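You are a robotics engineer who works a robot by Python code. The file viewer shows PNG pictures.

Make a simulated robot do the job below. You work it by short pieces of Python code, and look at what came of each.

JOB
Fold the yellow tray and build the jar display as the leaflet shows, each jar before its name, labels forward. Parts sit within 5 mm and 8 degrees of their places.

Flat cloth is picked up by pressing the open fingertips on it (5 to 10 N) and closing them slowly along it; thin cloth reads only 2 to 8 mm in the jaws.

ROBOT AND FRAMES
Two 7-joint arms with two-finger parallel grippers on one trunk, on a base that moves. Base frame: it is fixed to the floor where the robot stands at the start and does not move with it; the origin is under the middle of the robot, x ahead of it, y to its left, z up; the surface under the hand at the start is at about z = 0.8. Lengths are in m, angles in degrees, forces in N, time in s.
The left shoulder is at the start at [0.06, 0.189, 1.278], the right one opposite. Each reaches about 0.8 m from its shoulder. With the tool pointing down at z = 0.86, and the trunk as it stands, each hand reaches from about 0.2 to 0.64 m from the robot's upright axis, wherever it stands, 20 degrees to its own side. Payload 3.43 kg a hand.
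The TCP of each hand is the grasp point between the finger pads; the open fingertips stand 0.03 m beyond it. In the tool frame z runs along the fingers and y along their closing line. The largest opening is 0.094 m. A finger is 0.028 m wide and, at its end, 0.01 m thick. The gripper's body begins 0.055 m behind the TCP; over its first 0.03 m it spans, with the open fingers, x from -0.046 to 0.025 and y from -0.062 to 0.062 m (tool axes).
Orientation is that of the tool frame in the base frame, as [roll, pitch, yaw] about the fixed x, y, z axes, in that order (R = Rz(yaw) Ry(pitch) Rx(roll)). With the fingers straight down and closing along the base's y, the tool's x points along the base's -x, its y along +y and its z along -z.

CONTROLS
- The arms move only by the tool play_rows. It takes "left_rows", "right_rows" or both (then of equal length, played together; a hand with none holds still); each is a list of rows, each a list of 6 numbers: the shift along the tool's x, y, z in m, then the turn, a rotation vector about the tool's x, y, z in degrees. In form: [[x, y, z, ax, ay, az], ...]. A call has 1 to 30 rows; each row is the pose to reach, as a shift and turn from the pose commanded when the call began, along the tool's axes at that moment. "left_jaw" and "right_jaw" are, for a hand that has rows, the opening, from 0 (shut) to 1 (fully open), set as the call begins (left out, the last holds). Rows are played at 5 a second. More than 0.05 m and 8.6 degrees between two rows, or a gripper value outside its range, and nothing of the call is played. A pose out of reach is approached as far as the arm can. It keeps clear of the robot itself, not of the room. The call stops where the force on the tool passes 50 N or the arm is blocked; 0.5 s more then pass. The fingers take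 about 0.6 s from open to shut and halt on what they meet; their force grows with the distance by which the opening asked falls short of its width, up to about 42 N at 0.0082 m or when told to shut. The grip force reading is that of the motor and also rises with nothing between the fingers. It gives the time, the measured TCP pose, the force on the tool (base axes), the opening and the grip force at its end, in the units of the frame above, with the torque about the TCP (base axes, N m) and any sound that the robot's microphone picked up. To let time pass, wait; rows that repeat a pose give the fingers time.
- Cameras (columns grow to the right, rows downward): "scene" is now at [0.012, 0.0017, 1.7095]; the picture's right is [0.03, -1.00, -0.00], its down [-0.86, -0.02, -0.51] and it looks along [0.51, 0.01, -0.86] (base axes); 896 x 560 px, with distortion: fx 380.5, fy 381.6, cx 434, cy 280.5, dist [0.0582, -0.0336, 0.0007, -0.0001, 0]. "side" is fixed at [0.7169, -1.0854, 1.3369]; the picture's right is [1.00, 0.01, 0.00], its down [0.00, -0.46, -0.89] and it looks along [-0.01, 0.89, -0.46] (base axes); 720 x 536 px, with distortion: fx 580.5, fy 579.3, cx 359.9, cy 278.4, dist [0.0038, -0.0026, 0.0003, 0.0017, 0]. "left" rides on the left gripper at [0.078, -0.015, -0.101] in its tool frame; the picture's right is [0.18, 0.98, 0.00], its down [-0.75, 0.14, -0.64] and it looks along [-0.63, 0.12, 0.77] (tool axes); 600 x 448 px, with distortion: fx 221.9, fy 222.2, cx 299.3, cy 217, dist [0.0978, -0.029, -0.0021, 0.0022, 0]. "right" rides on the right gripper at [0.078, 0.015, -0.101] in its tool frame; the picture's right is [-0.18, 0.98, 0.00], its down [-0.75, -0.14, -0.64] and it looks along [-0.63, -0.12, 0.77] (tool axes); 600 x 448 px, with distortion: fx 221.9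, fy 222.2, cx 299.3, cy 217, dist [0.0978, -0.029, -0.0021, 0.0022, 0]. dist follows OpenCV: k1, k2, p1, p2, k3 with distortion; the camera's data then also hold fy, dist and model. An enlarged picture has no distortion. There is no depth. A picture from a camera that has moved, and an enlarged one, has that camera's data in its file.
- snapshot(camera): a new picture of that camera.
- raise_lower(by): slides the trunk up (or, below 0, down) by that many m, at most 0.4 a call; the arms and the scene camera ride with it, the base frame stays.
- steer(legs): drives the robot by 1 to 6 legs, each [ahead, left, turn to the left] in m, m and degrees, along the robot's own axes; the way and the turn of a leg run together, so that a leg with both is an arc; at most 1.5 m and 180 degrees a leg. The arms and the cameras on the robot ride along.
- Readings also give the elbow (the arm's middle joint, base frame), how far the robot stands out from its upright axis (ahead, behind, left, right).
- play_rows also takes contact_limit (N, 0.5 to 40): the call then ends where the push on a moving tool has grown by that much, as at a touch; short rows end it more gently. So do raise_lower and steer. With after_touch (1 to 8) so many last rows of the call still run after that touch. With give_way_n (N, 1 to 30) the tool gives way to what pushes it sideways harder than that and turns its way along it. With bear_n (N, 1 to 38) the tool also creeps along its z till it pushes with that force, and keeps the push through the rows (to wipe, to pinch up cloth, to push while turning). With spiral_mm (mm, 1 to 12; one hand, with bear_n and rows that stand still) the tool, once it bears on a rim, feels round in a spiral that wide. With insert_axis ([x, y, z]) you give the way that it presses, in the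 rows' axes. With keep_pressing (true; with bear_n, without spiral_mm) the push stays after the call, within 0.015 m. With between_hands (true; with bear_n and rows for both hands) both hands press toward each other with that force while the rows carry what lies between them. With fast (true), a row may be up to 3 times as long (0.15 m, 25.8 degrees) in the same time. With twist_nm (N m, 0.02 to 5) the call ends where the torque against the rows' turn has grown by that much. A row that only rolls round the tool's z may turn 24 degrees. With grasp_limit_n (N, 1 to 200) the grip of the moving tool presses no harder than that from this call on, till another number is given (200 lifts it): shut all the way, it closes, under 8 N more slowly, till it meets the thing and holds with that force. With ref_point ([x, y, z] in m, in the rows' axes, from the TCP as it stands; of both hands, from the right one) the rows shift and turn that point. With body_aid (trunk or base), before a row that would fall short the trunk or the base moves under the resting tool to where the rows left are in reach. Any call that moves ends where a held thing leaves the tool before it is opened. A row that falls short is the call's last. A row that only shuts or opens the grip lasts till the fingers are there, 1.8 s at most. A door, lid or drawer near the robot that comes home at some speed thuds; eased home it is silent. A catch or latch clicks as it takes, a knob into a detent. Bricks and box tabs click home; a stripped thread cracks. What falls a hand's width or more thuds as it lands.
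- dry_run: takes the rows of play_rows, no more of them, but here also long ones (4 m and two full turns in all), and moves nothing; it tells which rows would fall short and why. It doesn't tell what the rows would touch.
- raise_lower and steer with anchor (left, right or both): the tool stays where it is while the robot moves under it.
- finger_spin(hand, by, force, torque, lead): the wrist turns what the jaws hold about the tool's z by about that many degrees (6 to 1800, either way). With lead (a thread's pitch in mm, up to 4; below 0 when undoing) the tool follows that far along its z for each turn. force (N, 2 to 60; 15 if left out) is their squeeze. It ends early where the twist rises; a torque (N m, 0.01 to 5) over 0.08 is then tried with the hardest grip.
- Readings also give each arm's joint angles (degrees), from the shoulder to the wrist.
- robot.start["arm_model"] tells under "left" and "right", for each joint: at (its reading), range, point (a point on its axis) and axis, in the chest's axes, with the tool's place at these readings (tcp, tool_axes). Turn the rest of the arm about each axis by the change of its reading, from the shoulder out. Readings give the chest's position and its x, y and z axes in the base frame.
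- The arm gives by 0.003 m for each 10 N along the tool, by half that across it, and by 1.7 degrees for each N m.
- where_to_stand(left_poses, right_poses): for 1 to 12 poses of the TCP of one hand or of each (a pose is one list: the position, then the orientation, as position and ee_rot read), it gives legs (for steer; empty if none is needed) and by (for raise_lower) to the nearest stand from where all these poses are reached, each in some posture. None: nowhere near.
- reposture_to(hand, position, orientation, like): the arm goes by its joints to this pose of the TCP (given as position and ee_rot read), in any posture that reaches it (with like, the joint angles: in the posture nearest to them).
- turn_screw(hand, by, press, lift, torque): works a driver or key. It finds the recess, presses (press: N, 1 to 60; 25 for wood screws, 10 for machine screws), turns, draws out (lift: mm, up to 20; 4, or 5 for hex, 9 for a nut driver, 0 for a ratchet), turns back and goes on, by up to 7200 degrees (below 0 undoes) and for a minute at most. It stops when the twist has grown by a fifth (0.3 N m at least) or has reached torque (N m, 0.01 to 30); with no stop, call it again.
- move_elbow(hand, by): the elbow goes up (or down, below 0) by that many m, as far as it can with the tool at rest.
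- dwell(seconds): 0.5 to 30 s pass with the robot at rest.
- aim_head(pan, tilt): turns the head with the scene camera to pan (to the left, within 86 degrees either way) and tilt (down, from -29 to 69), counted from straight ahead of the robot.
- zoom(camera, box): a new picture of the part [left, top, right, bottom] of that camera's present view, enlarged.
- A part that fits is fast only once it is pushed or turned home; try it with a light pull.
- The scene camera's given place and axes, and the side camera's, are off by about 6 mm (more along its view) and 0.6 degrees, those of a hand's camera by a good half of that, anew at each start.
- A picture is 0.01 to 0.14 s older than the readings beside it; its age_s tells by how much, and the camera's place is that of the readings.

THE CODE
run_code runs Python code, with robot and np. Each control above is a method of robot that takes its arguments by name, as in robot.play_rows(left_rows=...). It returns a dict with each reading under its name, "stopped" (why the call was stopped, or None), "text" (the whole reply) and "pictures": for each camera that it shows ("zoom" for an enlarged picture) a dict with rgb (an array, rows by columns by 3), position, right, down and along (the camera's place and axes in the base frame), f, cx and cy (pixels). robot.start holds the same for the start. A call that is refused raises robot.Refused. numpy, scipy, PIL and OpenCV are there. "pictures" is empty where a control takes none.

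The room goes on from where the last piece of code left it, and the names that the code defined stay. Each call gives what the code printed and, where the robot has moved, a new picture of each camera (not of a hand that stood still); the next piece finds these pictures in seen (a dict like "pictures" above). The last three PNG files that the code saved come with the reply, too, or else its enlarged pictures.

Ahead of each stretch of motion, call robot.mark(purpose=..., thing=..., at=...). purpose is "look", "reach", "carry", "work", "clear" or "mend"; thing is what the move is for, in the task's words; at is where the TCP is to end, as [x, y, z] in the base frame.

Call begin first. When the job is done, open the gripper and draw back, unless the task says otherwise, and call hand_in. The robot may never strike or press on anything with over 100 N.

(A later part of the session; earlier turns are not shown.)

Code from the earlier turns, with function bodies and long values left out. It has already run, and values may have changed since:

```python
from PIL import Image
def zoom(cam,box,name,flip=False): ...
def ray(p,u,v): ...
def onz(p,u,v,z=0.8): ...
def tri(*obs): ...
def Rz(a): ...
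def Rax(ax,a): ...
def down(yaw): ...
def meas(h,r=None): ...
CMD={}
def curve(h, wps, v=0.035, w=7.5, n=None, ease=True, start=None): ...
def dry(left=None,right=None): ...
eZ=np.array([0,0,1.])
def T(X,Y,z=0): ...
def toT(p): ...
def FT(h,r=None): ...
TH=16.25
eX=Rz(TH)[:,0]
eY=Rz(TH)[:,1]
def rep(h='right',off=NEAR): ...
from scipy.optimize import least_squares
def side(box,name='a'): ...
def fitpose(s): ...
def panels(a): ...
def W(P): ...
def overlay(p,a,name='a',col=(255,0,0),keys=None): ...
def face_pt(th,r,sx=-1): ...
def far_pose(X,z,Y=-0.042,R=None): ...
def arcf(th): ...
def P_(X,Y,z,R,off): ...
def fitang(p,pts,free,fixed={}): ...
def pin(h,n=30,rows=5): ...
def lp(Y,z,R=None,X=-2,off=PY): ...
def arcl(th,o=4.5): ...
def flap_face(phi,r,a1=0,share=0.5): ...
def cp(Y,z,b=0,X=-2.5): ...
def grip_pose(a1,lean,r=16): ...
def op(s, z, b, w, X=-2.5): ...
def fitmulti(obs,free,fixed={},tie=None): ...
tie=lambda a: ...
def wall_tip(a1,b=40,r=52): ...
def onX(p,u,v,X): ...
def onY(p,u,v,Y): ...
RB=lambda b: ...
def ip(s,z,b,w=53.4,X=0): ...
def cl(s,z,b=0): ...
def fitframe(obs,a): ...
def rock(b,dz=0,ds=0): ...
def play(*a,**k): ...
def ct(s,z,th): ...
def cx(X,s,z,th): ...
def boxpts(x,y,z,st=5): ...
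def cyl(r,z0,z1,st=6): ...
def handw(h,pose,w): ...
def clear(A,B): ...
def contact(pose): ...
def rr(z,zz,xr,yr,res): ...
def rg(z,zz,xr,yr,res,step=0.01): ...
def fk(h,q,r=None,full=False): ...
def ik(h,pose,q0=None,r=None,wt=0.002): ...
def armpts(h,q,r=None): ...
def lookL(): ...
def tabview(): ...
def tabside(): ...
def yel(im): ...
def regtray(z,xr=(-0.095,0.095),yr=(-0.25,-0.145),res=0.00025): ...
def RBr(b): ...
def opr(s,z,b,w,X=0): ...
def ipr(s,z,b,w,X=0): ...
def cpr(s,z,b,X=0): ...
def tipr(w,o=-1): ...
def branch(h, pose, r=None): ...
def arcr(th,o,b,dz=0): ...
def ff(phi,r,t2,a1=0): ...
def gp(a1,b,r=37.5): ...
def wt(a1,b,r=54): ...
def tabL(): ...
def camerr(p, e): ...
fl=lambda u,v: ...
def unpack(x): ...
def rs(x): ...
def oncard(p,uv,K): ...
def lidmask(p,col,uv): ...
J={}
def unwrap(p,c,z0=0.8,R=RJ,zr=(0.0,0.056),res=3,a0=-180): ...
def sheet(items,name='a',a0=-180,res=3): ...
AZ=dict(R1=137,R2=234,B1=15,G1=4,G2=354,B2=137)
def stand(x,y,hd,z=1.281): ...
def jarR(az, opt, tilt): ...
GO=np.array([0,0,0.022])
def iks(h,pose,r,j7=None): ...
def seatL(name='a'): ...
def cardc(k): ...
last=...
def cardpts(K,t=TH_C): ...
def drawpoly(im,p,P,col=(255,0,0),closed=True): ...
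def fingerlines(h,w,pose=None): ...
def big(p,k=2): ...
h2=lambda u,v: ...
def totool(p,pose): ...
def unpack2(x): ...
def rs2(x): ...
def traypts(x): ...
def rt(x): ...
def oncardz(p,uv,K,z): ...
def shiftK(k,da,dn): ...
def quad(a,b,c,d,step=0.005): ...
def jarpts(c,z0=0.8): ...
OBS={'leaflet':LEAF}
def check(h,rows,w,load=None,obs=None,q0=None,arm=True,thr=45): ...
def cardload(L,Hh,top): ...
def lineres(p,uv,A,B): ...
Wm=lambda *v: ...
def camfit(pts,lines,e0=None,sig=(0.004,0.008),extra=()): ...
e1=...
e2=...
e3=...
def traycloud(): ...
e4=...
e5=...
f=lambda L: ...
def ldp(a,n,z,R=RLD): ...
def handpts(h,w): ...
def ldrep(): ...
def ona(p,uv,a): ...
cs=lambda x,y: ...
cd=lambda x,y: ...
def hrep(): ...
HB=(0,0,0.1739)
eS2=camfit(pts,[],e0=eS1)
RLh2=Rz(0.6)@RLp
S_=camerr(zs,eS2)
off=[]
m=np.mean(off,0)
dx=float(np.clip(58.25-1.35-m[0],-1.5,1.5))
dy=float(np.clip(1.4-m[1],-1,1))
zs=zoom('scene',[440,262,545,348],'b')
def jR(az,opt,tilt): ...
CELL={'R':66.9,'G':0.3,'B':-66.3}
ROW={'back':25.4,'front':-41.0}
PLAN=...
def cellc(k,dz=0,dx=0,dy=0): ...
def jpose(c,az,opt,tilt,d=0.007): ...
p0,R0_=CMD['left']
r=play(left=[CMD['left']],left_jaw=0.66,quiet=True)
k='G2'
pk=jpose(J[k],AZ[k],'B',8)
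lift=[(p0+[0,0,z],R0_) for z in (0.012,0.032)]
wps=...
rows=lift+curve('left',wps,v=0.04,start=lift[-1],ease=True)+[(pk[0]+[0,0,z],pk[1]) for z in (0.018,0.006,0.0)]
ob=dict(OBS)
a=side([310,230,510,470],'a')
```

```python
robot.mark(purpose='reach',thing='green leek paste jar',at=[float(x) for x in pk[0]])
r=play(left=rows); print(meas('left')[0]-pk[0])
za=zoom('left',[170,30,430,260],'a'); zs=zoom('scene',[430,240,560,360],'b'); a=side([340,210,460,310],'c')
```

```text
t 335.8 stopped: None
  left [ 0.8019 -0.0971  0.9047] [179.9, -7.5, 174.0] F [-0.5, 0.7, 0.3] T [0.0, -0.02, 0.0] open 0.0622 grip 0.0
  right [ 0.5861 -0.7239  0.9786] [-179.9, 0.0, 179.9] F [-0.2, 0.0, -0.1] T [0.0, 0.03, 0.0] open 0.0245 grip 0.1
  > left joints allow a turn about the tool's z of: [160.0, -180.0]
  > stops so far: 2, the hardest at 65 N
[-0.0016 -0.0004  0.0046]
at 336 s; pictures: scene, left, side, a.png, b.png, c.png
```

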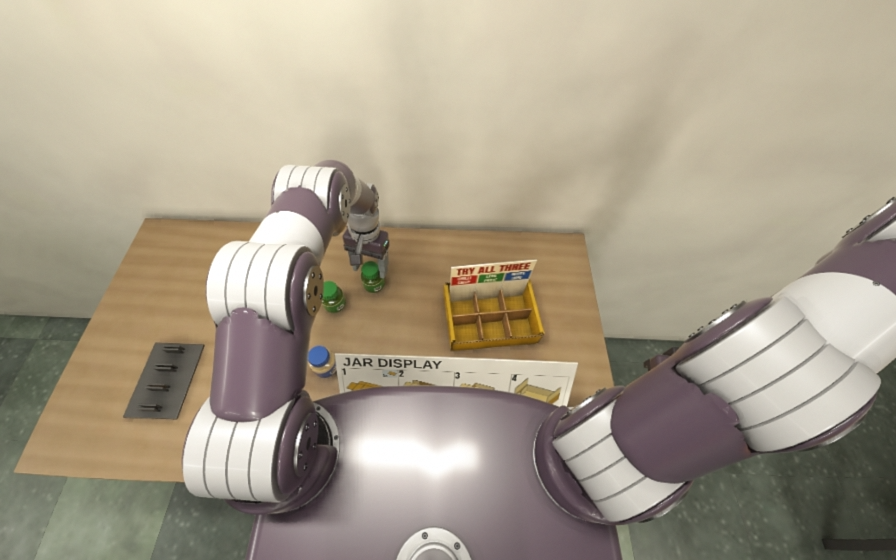

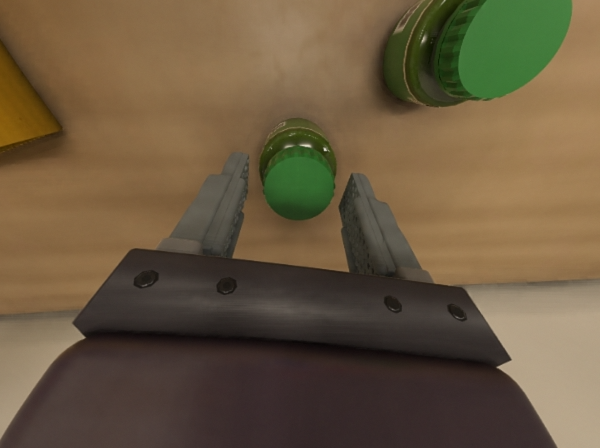

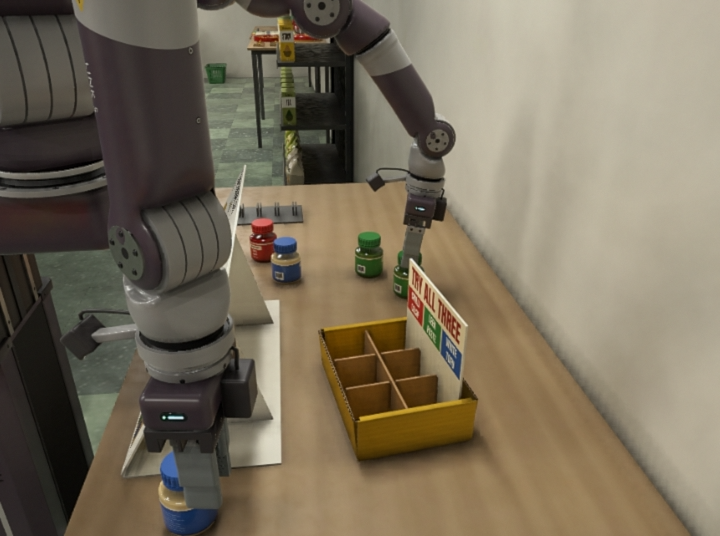

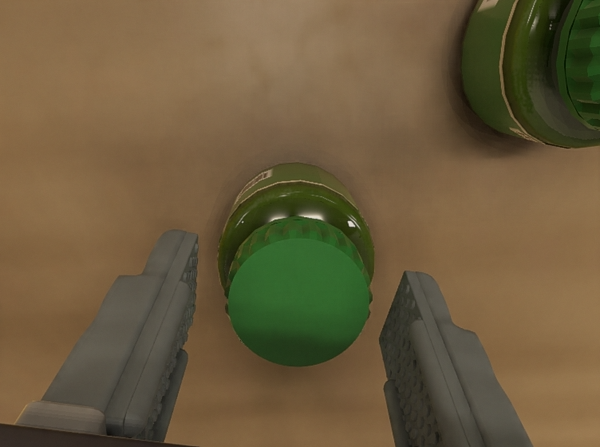

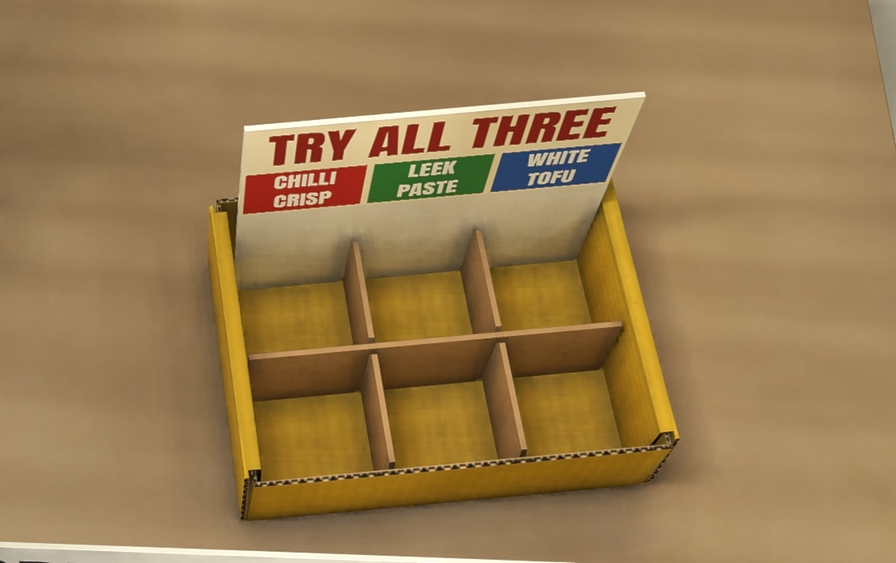

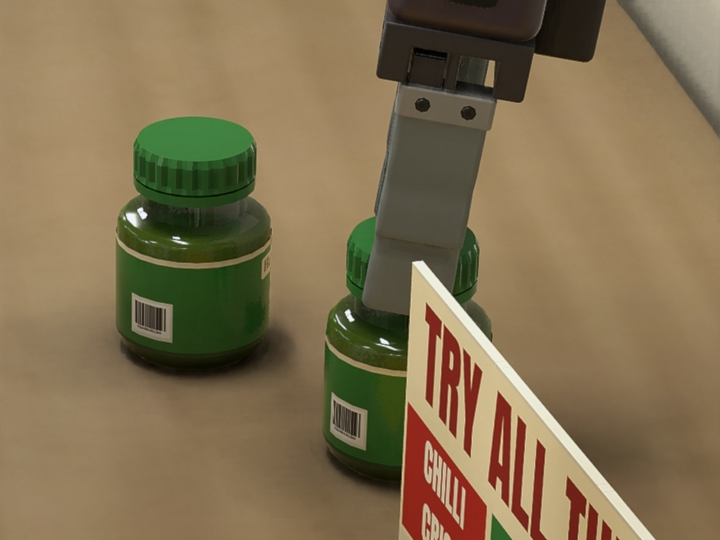

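```python
eL2=np.mean([e1,e2,e3,e4,e5],0); print(eL2)
def lidfit(p,uvs,h='left',z=0.8853):
    P=np.array([onz(p,*uv,z) for uv in uvs]); so=least_squares(lambda x:np.hypot(P[:,0]-x[0],P[:,1]-x[1])-x[2],np.r_[P[:,:2].mean(0),0.022])
    c=np.r_[so.x[:2],z]; pp,R=meas(h); print('lid',np.round(c,4),'r',round(so.x[2]*1000,1),'res',np.round(so.fun*1000,1),'in tool',np.round(R.T@(c-pp)*1000,1)); return c
A_=camerr(za,eL2)
c=lidfit(A_,[(299,238),(229,302),(369,302),(299,366),(250,257),(349,258),(250,348),(349,347)])
at=totool(A_,meas('left'))
for uv in [(197,234),(406,271)]:
    o,d=ray(at,*uv); X=o+d*(0.03-o[2])/d[2]; print('finger',np.round(X*1000,1))
zg=camerr(zoom('scene',[305,250,405,320],'b'),eS2)
sheet([('G2 side',unwrap(a,J['G2'],a0=100)),('G2 scene',unwrap(zg,J['G2'],a0=100)),('G2 hand',unwrap(A_,c,a0=100)),('G1 side',unwrap(a,J['G1'],a0=100)),('G1 scene',unwrap(zg,J['G1'],a0=100))],'a',a0=100)
```

```text
[ 0.0023 -0.0024  0.0039  0.0015  0.0028 -0.0031]
lid [ 0.7968 -0.093   0.8853] r 21.2 res [ 0.2 -0.  -0.   0.   0.1 -0.2 -0.1  0.2] in tool [ 2.9  3.5 20. ]
finger [ 16.  -29.6  30. ]
finger [15.9 34.8 30. ]
at 336 s; pictures: b.png, a.png
```

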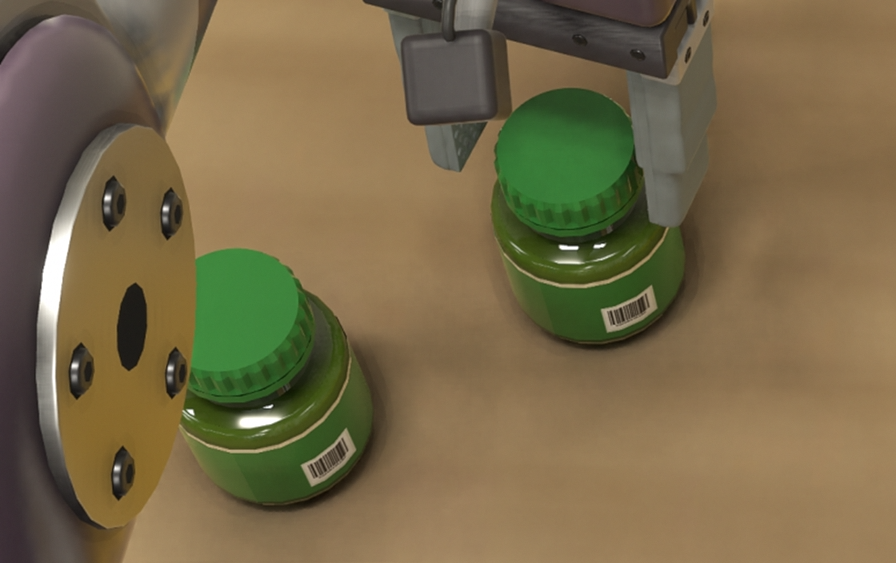

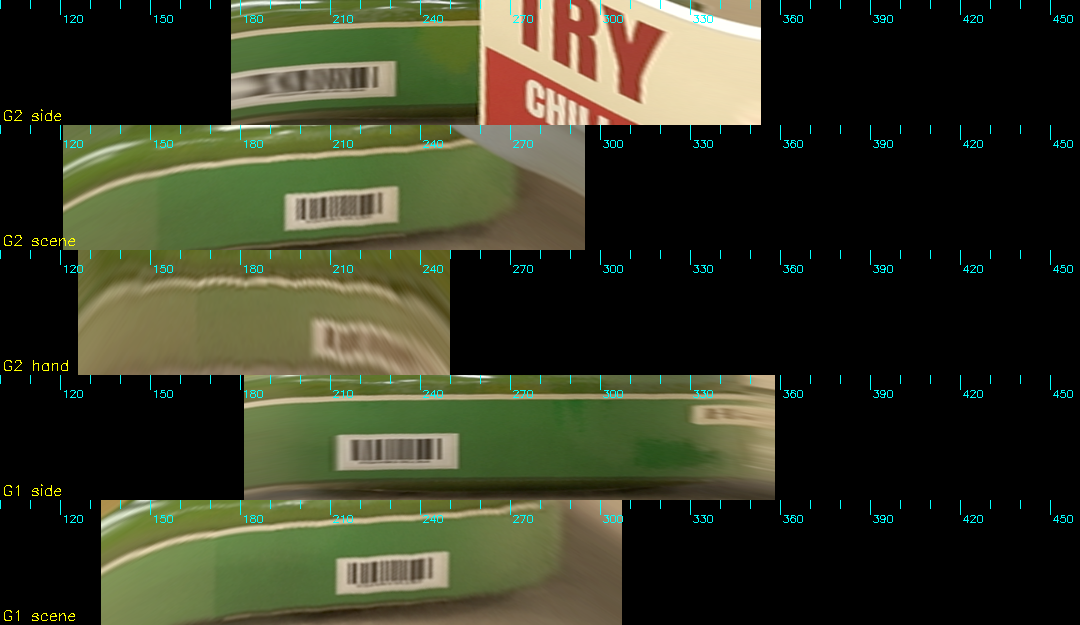

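```python
pp,R=meas('left'); im=a['rgb'].copy()
for L in fingerlines('left',0.0622+0.02): drawpoly(im,a,L,(255,0,0),False)
def circ(c,r,z): th=np.radians(np.arange(0,360,10)); return np.c_[c[0]+r*np.cos(th),c[1]+r*np.sin(th),np.full(len(th),z)]
for cc in (J['G1'],J['G2']):
    drawpoly(im,a,circ(cc,0.022,0.8853),(0,0,255)); drawpoly(im,a,circ(cc,0.02925,0.8465),(0,0,255))
Image.fromarray(im[60:500,80:560]).resize((1200,1100),Image.BICUBIC).save('c.png')
cg=lidfit(zg,[(497,143),(636,147),(567,88),(566,206),(517,104),(616,105),(517,186),(616,187)])
cg1=lidfit(a,[(135,139),(255,139),(195,117),(195,161),(152,124),(238,124),(152,155),(238,154)])
sheet([('G2 scene',unwrap(zg,cg,a0=100)),('G2 hand',unwrap(A_,c,a0=100)),('G1 side',unwrap(a,cg1,a0=100))],'a',a0=100)
```

```text
lid [ 0.7975 -0.0947  0.8853] r 21.8 res [ 0.1  0.1 -0.3  0.3  1.1 -0.9 -1.3  0.8] in tool [ 2.   1.9 19.8]
lid [ 0.7224 -0.0119  0.8853] r 21.6 res [ 0.5  0.7 -0.5 -0.7 -0.4  0.2  0.6 -0.4] in tool [84.7 76.4 30.8]
at 336 s; pictures: c.png, a.png
```

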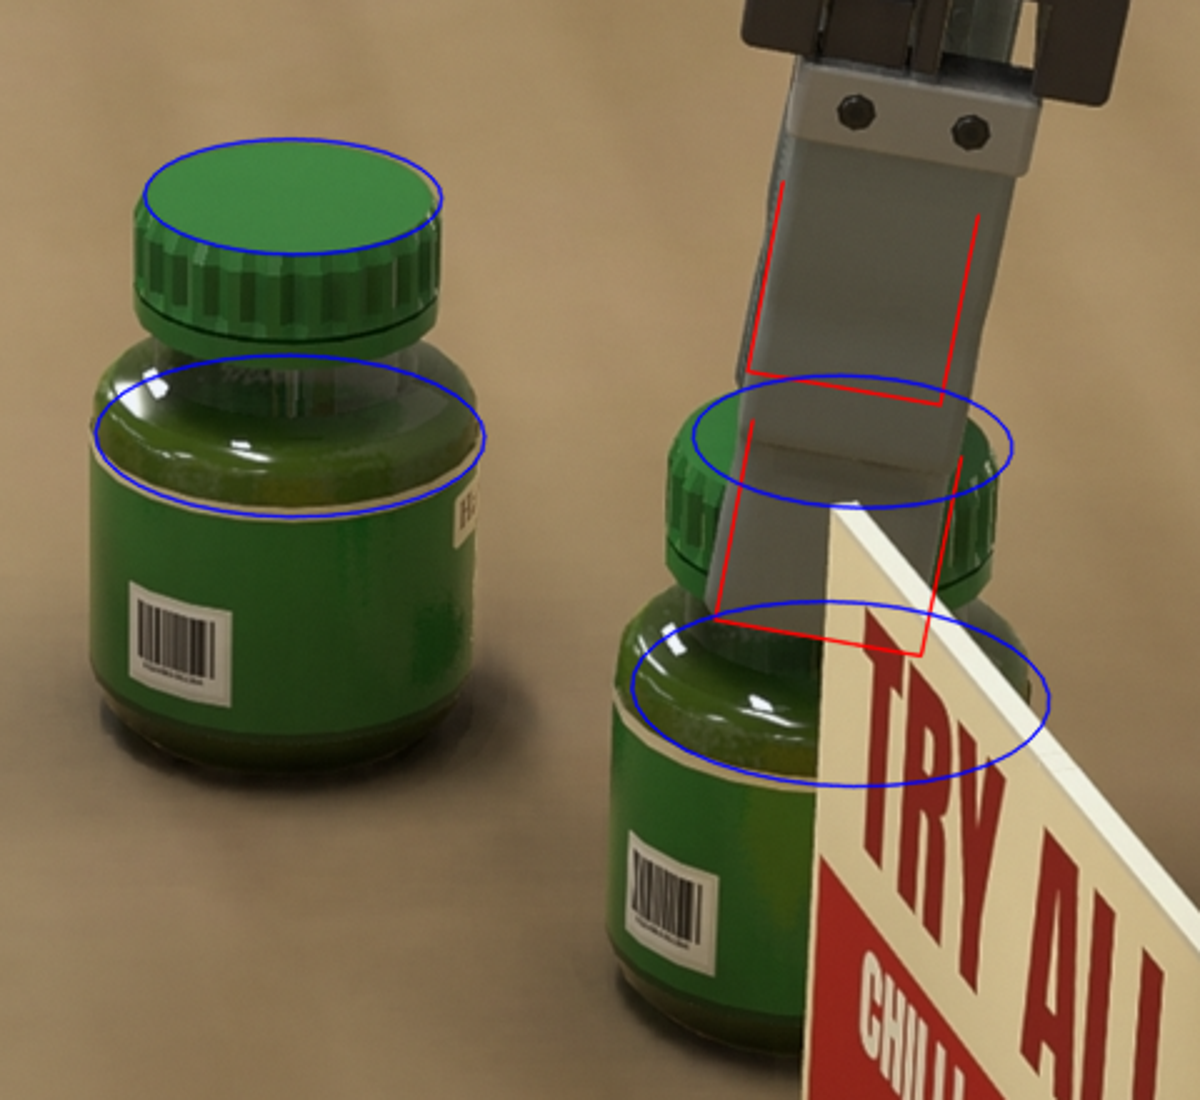

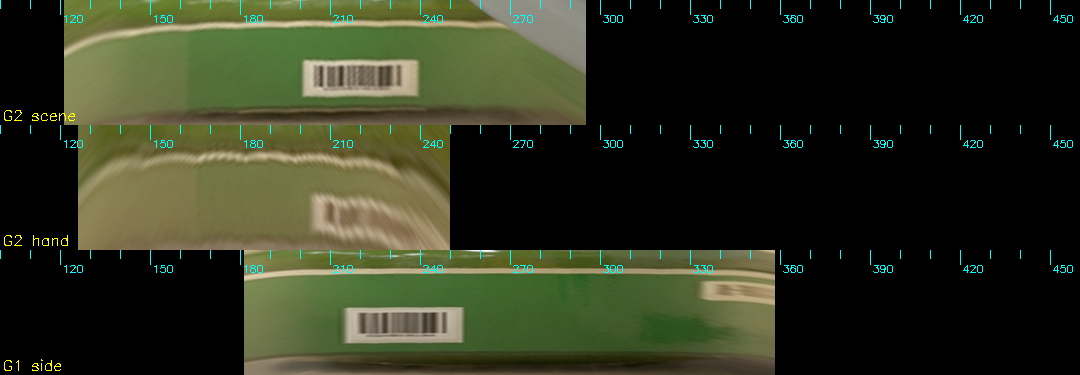

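```python
CMD['left']=(meas('left')[0],CMD['left'][1])
J['G2']=np.array([0.7977,-0.0954,0.8853]); J['G1']=np.array([0.7224,-0.0110,0.8853]); AZ['G1']=6
pk=jpose(J['G2'],354,'B',8)
r=play(left=[((CMD['left'][0]+pk[0])/2+[0,0,0.001],pk[1]),pk],quiet=True); print(meas('left')[0]-pk[0])
r=play(left=[pk],left_jaw=0.0,grasp_limit_n=28)
za=zoom('left',[170,30,430,260],'a'); a=side([340,210,460,310],'c')
```

```text
[ 0.0006  0.0008 -0.0001]
t 338.0 stopped: None
  left [ 0.8029 -0.0955  0.9009] [179.7, -7.7, 174.0] F [-0.7, -1.1, 1.7] T [-0.01, 0.02, -0.03] open 0.045 grip 24.8
  right [ 0.5861 -0.724   0.9786] [-179.9, 0.0, 179.9] F [-0.2, 0.1, -0.2] T [0.0, -0.04, 0.0] open 0.0245 grip 0.1
  > left joints allow a turn about the tool's z of: [160.0, -180.0]
  > stops so far: 2, the hardest at 65 N
at 338 s; pictures: scene, left, side, a.png, c.png
```

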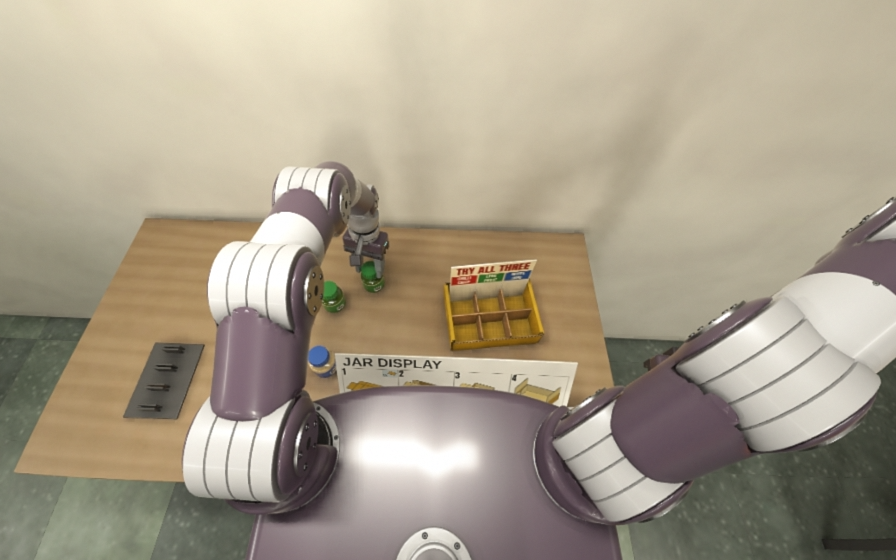

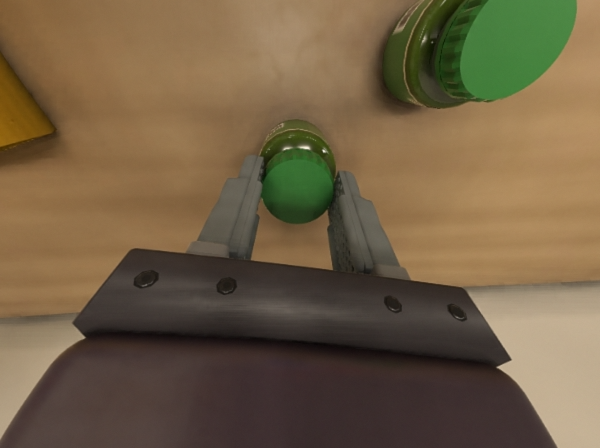

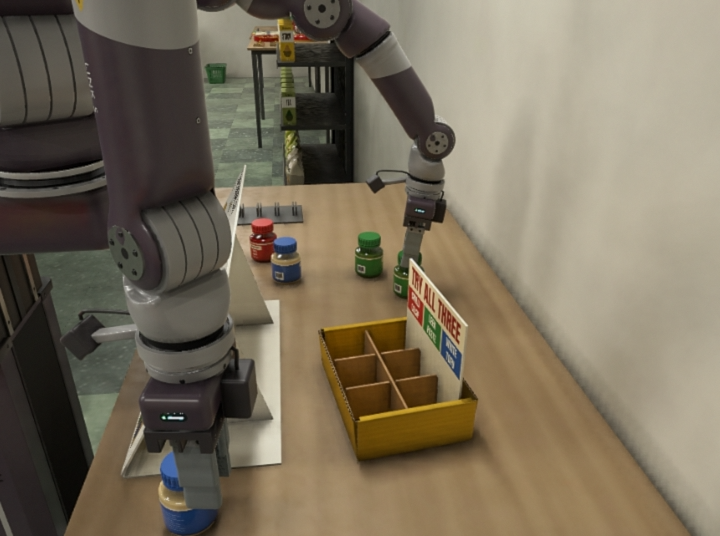

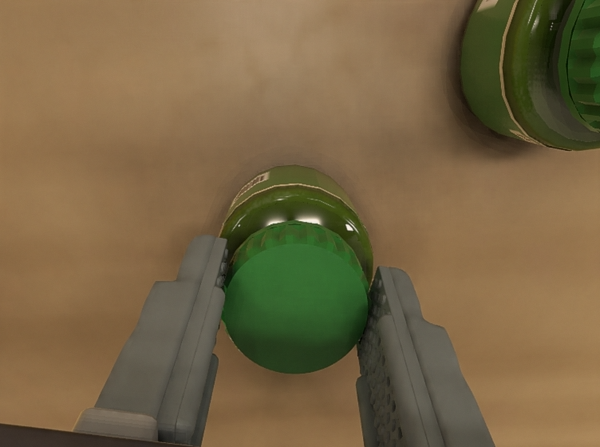

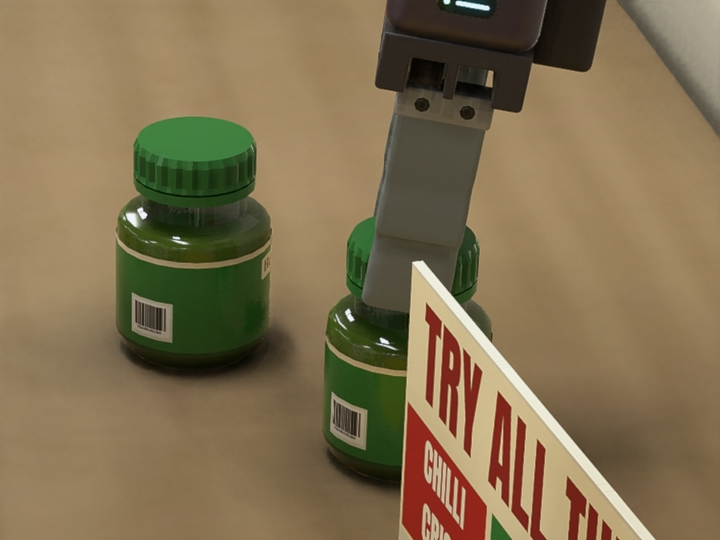

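```python
HOLD={}
def hold(h,k,c,az,pose=None):
    p,R=pose or meas(h); HOLD[h]=dict(k=k,lid=R.T@(np.array(c)-p),Rj=R.T@Rz(az)); print('lid in tool',np.round(HOLD[h]['lid']*1000,1))
def jarat(h,c,az):
    H_=HOLD[h]; R=Rz(az)@H_['Rj'].T; return (np.array(c)-R@H_['lid'],R)
def jarT(h,X,Y,zb,daz=0): return jarat(h,T(X/1000,Y/1000,(zb+85.3)/1000),TH+180+daz)
def jarload(h):
    H_=HOLD[h]; P=jarpts((0,0),-0.0853); P=np.concatenate([P,[[0,0,-0.0853]]]); return H_['lid']+P@H_['Rj'].T
hold('left','G2',J['G2'],352.5,(meas('left')[0],CMD['left'][1])); CMD['left']=(meas('left')[0],CMD['left'][1])
OBS.pop('G2',None)
c=J['G2']
wps=[jarat('left',c+[0,0,0.03],352.5),jarat('left',c+[-0.012,-0.012,0.07],340),jarT('left',40,225,88,100),jarT('left',-5,130,88,48),jarT('left',2,45,80,10),jarT('left',18,3,72),jarT('left',22,0.3,64)]
rows=curve('left',wps,v=0.03,w=8.0); print(len(rows)); check('left',rows,45,jarload('left'),thr=30); dry(left=rows)
```

```text
lid in tool [ 3.  -0.4 16.2]
23
{('hand', 'H'): (np.float64(21.3), 22), ('load', 'D1'): (np.float64(9.5), 22), ('load', 'tray'): (np.float64(18.0), 18), ('load', 'D2'): (np.float64(9.4), 22), ('load', 'LD'): (np.float64(8.6), 22), ('load', 'H'): (np.float64(5.7), 22)}
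q end [ -42.8   51.8   27.6   64.5  -11.9   31.6 -119.     0. ] max err 0.0 j7 range -119 -11 j6 max 46
every row is in reach
at 338 s; pictures: scene, side
```

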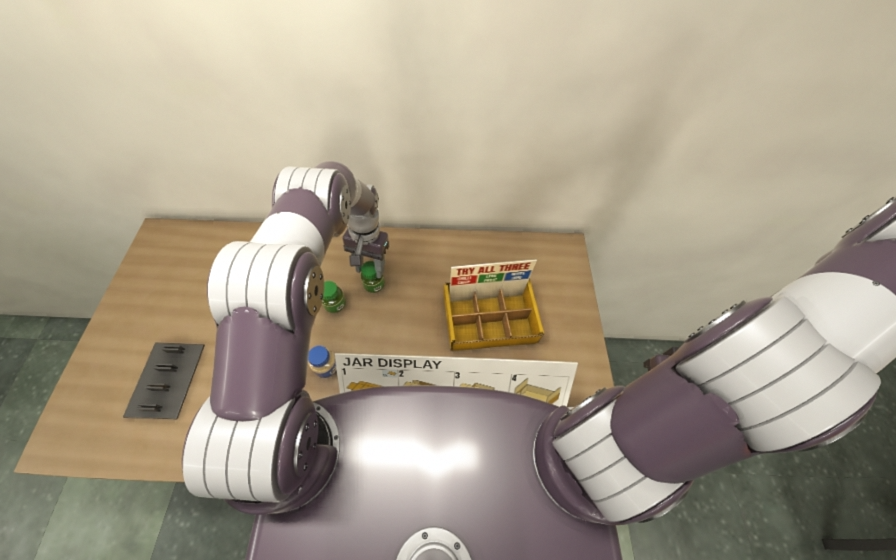

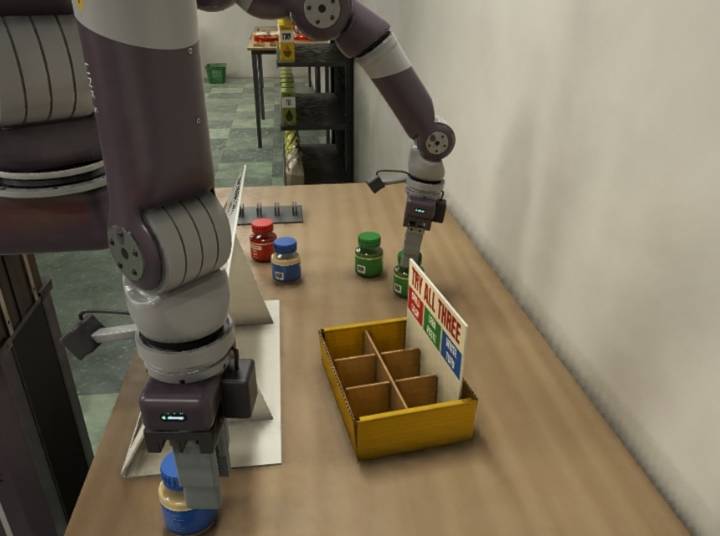

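```python
robot.mark(purpose='carry',thing='green leek paste jar',at=[float(x) for x in jarT('left',25.4,0.3,2.8)[0]])
r=play(left=rows)
def jrep(h):
    p,R=meas(h); H_=HOLD[h]; Rj=R@H_['Rj']; lid=p+R@H_['lid']; bot=lid-Rj[:,2]*0.0853
    print('lid',np.round(toT(lid)*1000,1),'bottom',np.round(toT(bot)*1000,1),'az',round(np.degrees(np.arctan2(Rj[1,0],Rj[0,0]))%360-TH-180,1),'F',np.round(FT(h),1),last['stopped']); return lid,bot
jrep('left')
zs=zoom('scene',[440,250,550,345],'b'); a=side([340,270,500,430],'a'); za=zoom('left',[150,0,450,260],'c')
```

```text
t 343.1 stopped: None
  left [ 0.768  -0.4115  0.9639] [179.8, -8.5, 17.4] F [-0.4, -0.5, -2.1] T [-0.01, 0.01, -0.03] open 0.045 grip 24.8
  right [ 0.5862 -0.724   0.9789] [-179.9, 0.0, 179.9] F [-0.5, 0.4, -1.2] T [0.01, 0.01, 0.01] open 0.0245 grip 0.0
  > left joints allow a turn about the tool's z of: [50.0, -290.0]
  > stops so far: 2, the hardest at 65 N
lid [ 20.8  -0.8 148.3] bottom [21.6 -1.  63. ] az 0.0 F [-0.5 -0.4 -2.1] None
at 343 s; pictures: scene, left, side, b.png, a.png, c.png
```

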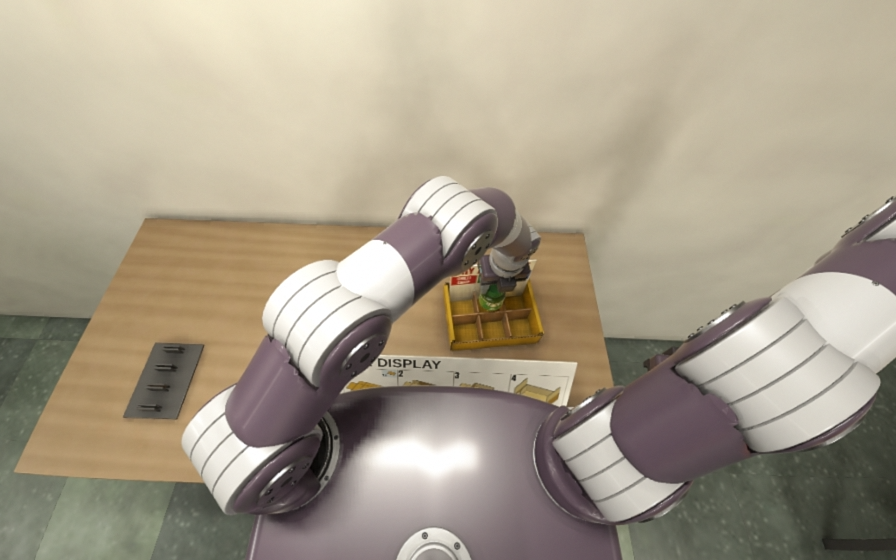

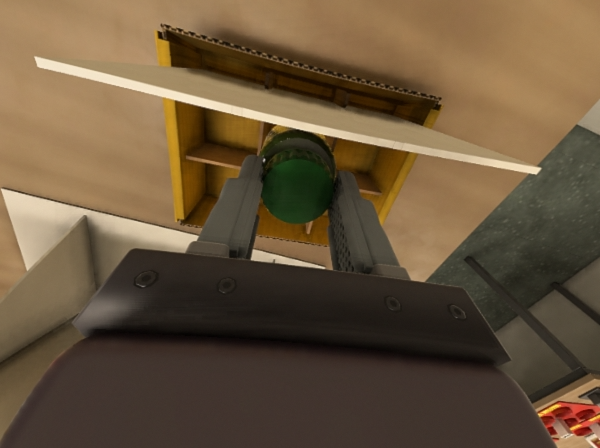

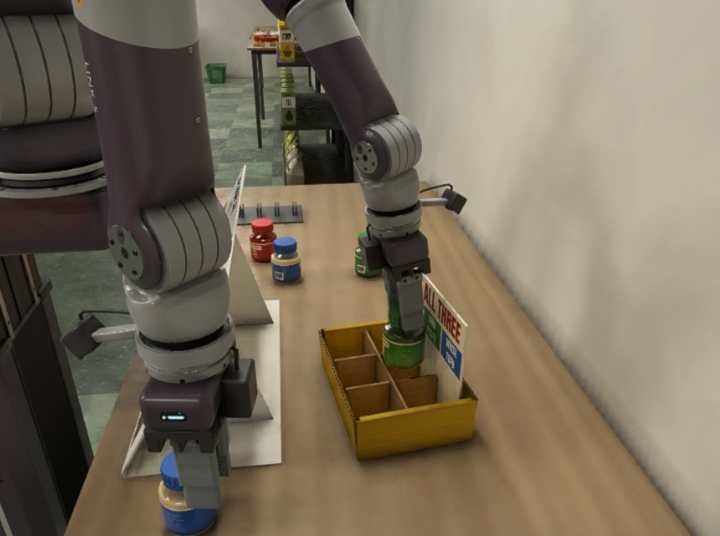

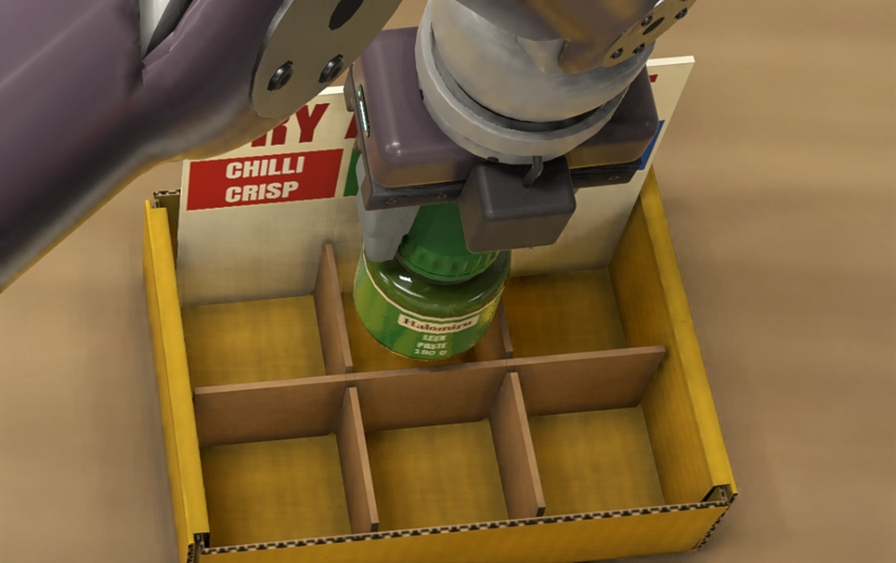

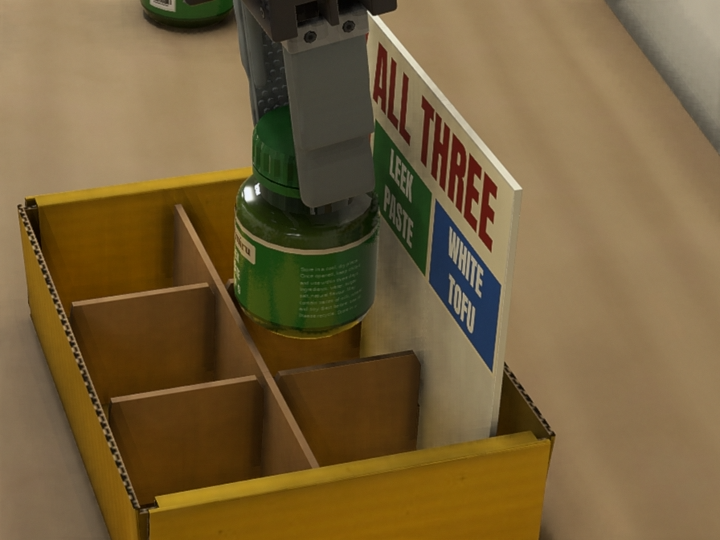

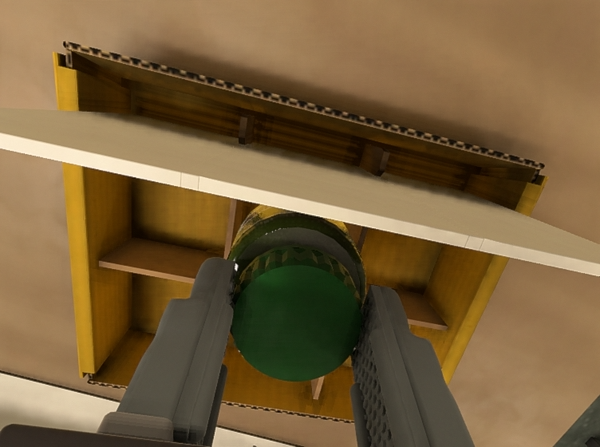

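```python
G=[((196,391),(179,206)),((508,353),(279,373)),((374,523),(73,305)),((541,508),(111,401))]
pts=[]
for s,d in G:
    X=toT(onz(a,*d,0.8556))*1000; pts.append((zs,s,tuple(X))); print(np.round(X,1))
for d in [(206,285),(254,378),(414,353)]: print('side',np.round(toT(onz(a,*d,0.8556))*1000,1))
eS3=camfit(pts,[],e0=eS2); S_=camerr(zs,eS3)
def axisfit(sil,band,c0,R=0.02925,zb=0.0465):
    # sil: silhouette pixels of the upright body; band: pixels on the cream band; c0: start [x,y,z of the bottom]
    def rs(x):
        o=[]
        for p,uv in sil:
            o_,d=ray(p,*uv); n=np.cross(d,eZ); n/=np.linalg.norm(n); o.append(abs((np.r_[x[:2],0]-o_)@n)-R)
        for p,uv in band:
            P=onz(p,*uv,x[2]+zb); o.append(0.6*(np.hypot(*(P[:2]-x[:2]))-R))
        return np.r_[np.array(o)*1000,(x[2]-c0[2])*100]
    so=least_squares(rs,np.array(c0,float)); print('axis',np.round(toT(so.x)*1000,1),'res',np.round(so.fun,1)); return so.x
lid,bot=jrep('left')
x=axisfit([(a,(235,215)),(a,(378,228)),(S_,(355,292)),(S_,(509,277))],[(a,(308,253)),(a,(250,236)),(a,(360,241)),(S_,(440,316)),(S_,(380,291)),(S_,(490,300))],bot)
sheet([('scene',unwrap(S_,x,x[2],a0=60)),('side',unwrap(a,x,x[2],a0=60))],'c',a0=60)
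im=S_['rgb'].copy(); drawpoly(im,S_,circ(x,0.02925,x[2]+0.0465)); drawpoly(im,S_,circ(x,0.02925,x[2]+0.006)); Image.fromarray(im[180:420,300:580]).resize((1120,960),Image.BICUBIC).save('b.png')
```

```text
[-7.8 99.3 55.6]
[ -2.6 -31.5  55.6]
[-72.1  35.3  55.6]
[-72.1 -31.9  55.6]
side [-13.6  35.3  55.6]
side [-13.3 -32.1  55.6]
side [ 54.8 -32.8  55.6]
e [-2.1 -1.5 -4. ] [-0.59  0.13  0.02] res [ 0.3 -0.3 -0.6 -0.8  0.6  0.5 -0.3  0.5]
lid [ 20.8  -0.8 148.3] bottom [21.6 -1.  63. ] az 0.0 F [-0.5 -0.4 -2.1] None
axis [18.6  1.2 61.8] res [ 0.2 -0.5 -0.4 -0.1  0.4  0.5 -0.3 -1.2 -0.  -0.9 -0.1]
at 343 s; pictures: c.png, b.png
```

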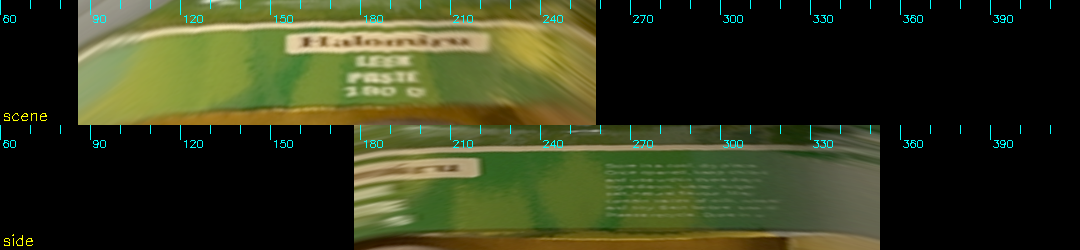

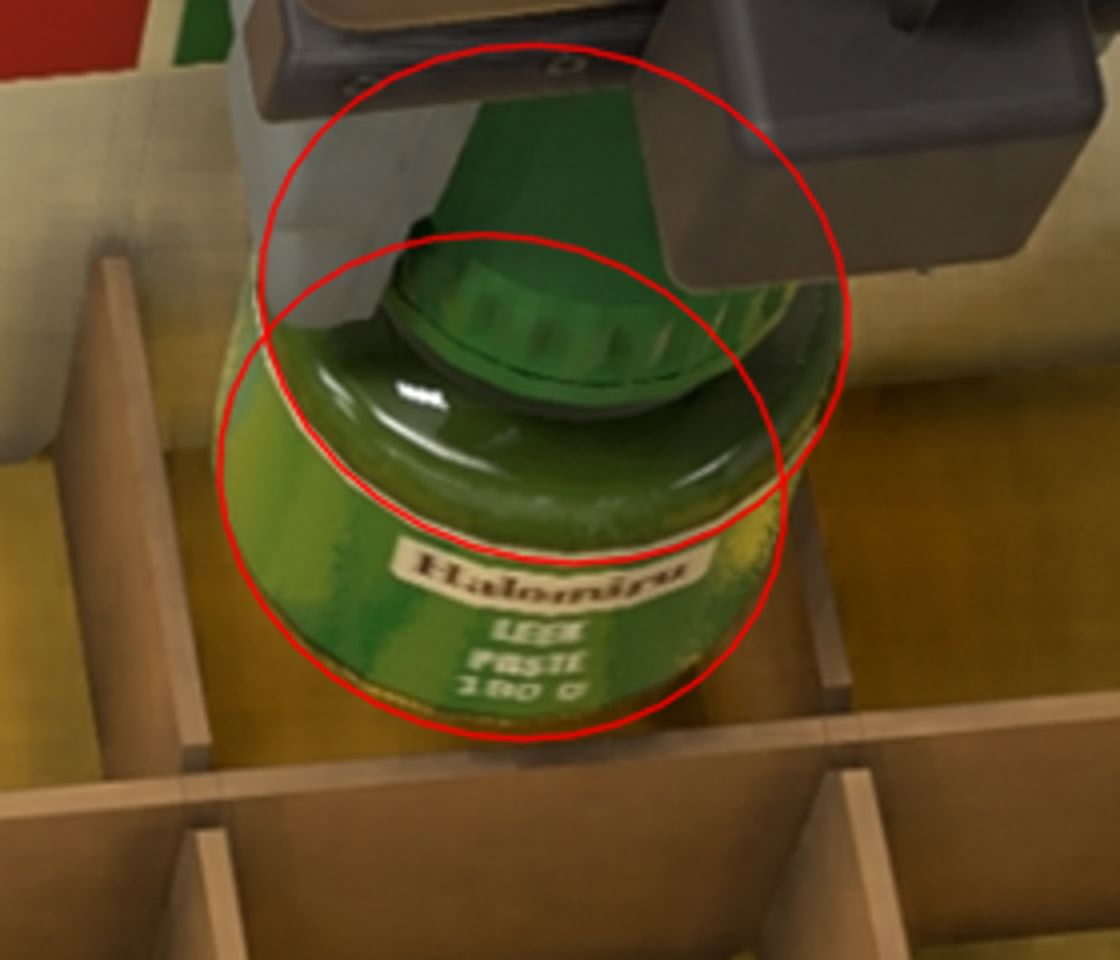

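```python
def rehold(h,x,az):
    # x: bottom of the jar as seen; ties the record of the command to it
    p,R=CMD[h]; k=HOLD[h]['k']; HOLD[h]=dict(k=k,lid=R.T@(np.array(x)+eZ*0.0853-p),Rj=R.T@Rz(az)); print('lid in tool',np.round(HOLD[h]['lid']*1000,1))
rehold('left',x,187.8)
rows=[jarT('left',21.5,1.4,61.5,-4),jarT('left',24.8,1.6,60,-0.8),jarT('left',25.4,1.6,58.5)]
check('left',rows+[jarT('left',25.6,1.6,2.8)],54,jarload('left'),thr=25,arm=False)
r=play(left=rows); lid,bot=jrep('left')
zs=zoom('scene',[440,250,550,345],'b'); a=side([340,270,500,430],'a')
```

```text
lid in tool [-0.7 -1.4 17.9]
{('hand', 'D1'): (np.float64(18.7), 3), ('hand', 'D2'): (np.float64(18.7), 3), ('hand', 'LD'): (np.float64(24.8), 3), ('hand', 'H'): (np.float64(7.6), 3), ('load', 'D1'): (np.float64(2.9), 3), ('load', 'tray'): (np.float64(20.2), 3), ('load', 'D2'): (np.float64(5.5), 3), ('load', 'LD'): (np.float64(4.2), 3), ('load', 'H'): (np.float64(2.1), 3)}
t 344.0 stopped: None
  left [ 0.7751 -0.4079  0.9588] [-179.8, -8.3, 25.3] F [0.0, 0.2, -2.5] T [0.02, -0.01, 0.01] open 0.045 grip 24.4
  right [ 0.5864 -0.7243  0.9787] [-180.0, 0.0, 179.9] F [0.0, 0.8, -0.5] T [0.01, -0.01, -0.01] open 0.0245 grip 0.0
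  > left joints allow a turn about the tool's z of: [60.0, -280.0]
  > stops so far: 2, the hardest at 65 N
lid [ 25.   2. 141.] bottom [25.3  2.4 55.7] az -0.1 F [ 0.1  0.2 -2.5] None
at 344 s; pictures: scene, left, side, b.png, a.png
```

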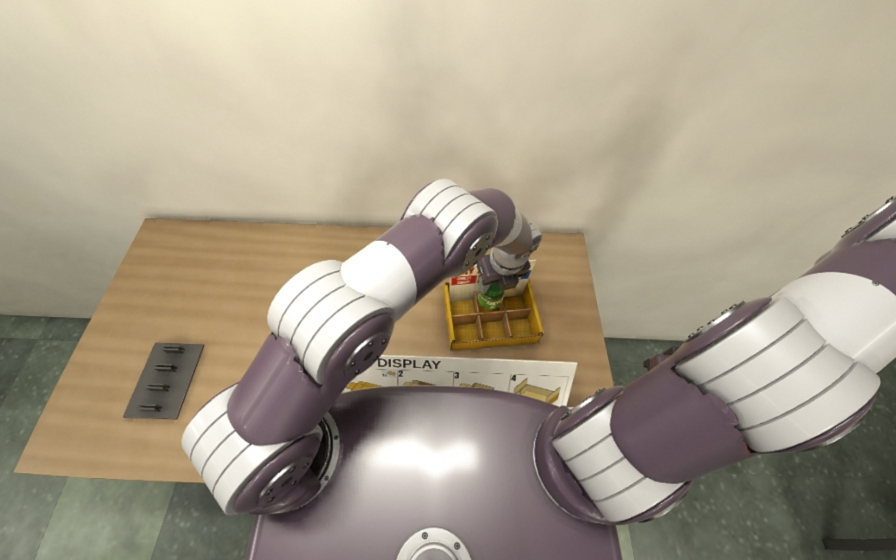

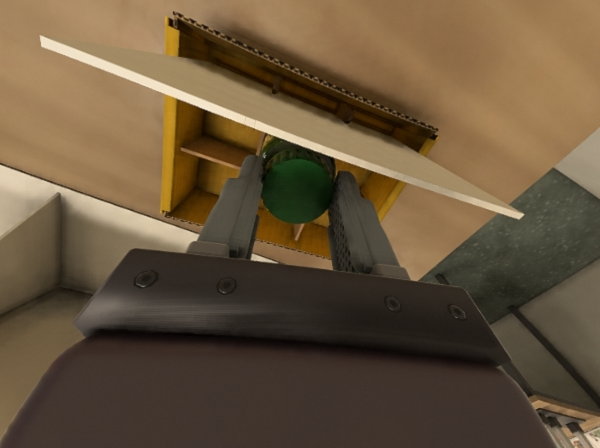

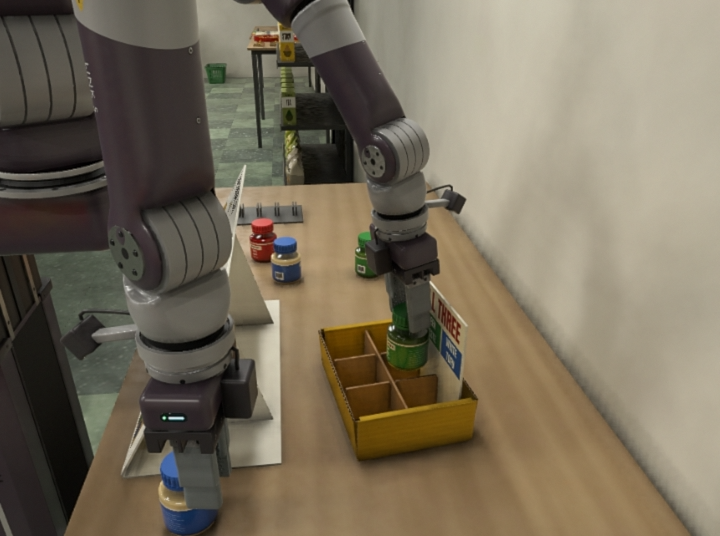

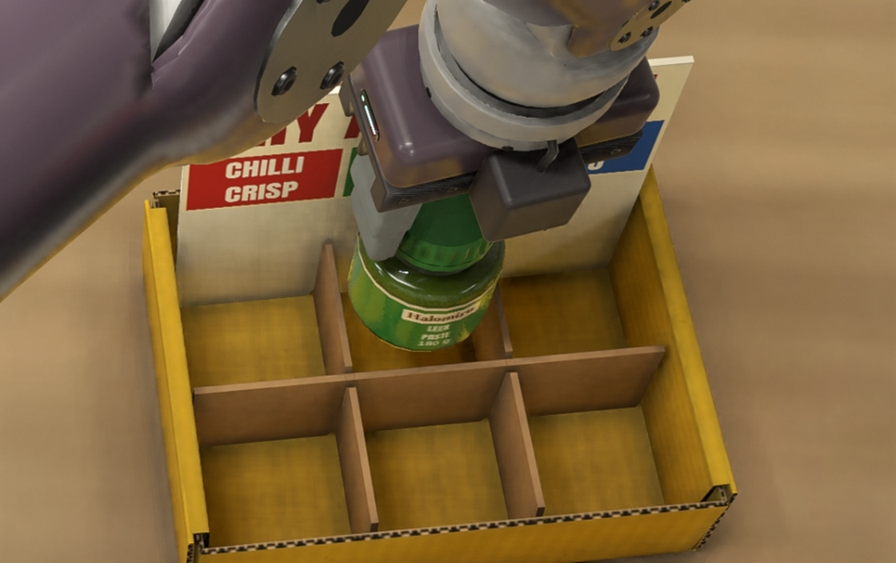

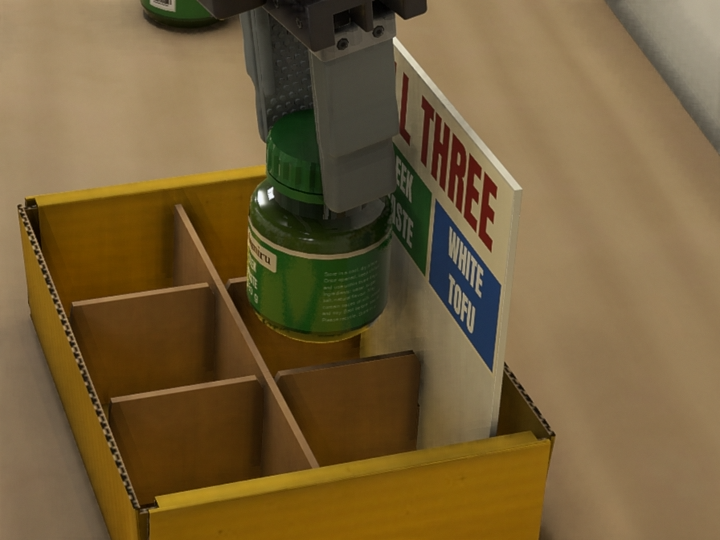

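```python
S_=camerr(zs,eS3)
x=axisfit([(a,(248,222)),(a,(391,233)),(S_,(349,280)),(S_,(503,266))],[(a,(320,258)),(a,(263,242)),(a,(373,246)),(S_,(434,307)),(S_,(374,282)),(S_,(484,291))],bot)
sheet([('scene',unwrap(S_,x,x[2],a0=60)),('side',unwrap(a,x,x[2],a0=60))],'c',a0=60)
im=S_['rgb'].copy(); drawpoly(im,S_,circ(x,0.02925,x[2]+0.0465)); drawpoly(im,S_,circ(x,0.02925,x[2]+0.006)); i1=Image.fromarray(im[180:420,300:580]).resize((840,720),Image.BICUBIC)
im=a['rgb'].copy(); drawpoly(im,a,circ(x,0.02925,x[2]+0.0465)); drawpoly(im,a,circ(x,0.02925,x[2]+0.006)); drawpoly(im,a,circ(x,0.0225,x[2]+0.0853)); i2=Image.fromarray(im[100:340,200:440]).resize((720,720),Image.BICUBIC)
Image.fromarray(np.concatenate([np.array(i1),np.array(i2)],1)).save('b.png')
```

```text
axis [24.6  2.3 57.6] res [ 0.2 -0.3 -0.   0.1  0.3  0.7 -0.4 -1.2 -0.2 -0.8  0.2]
at 344 s; pictures: c.png, b.png
```

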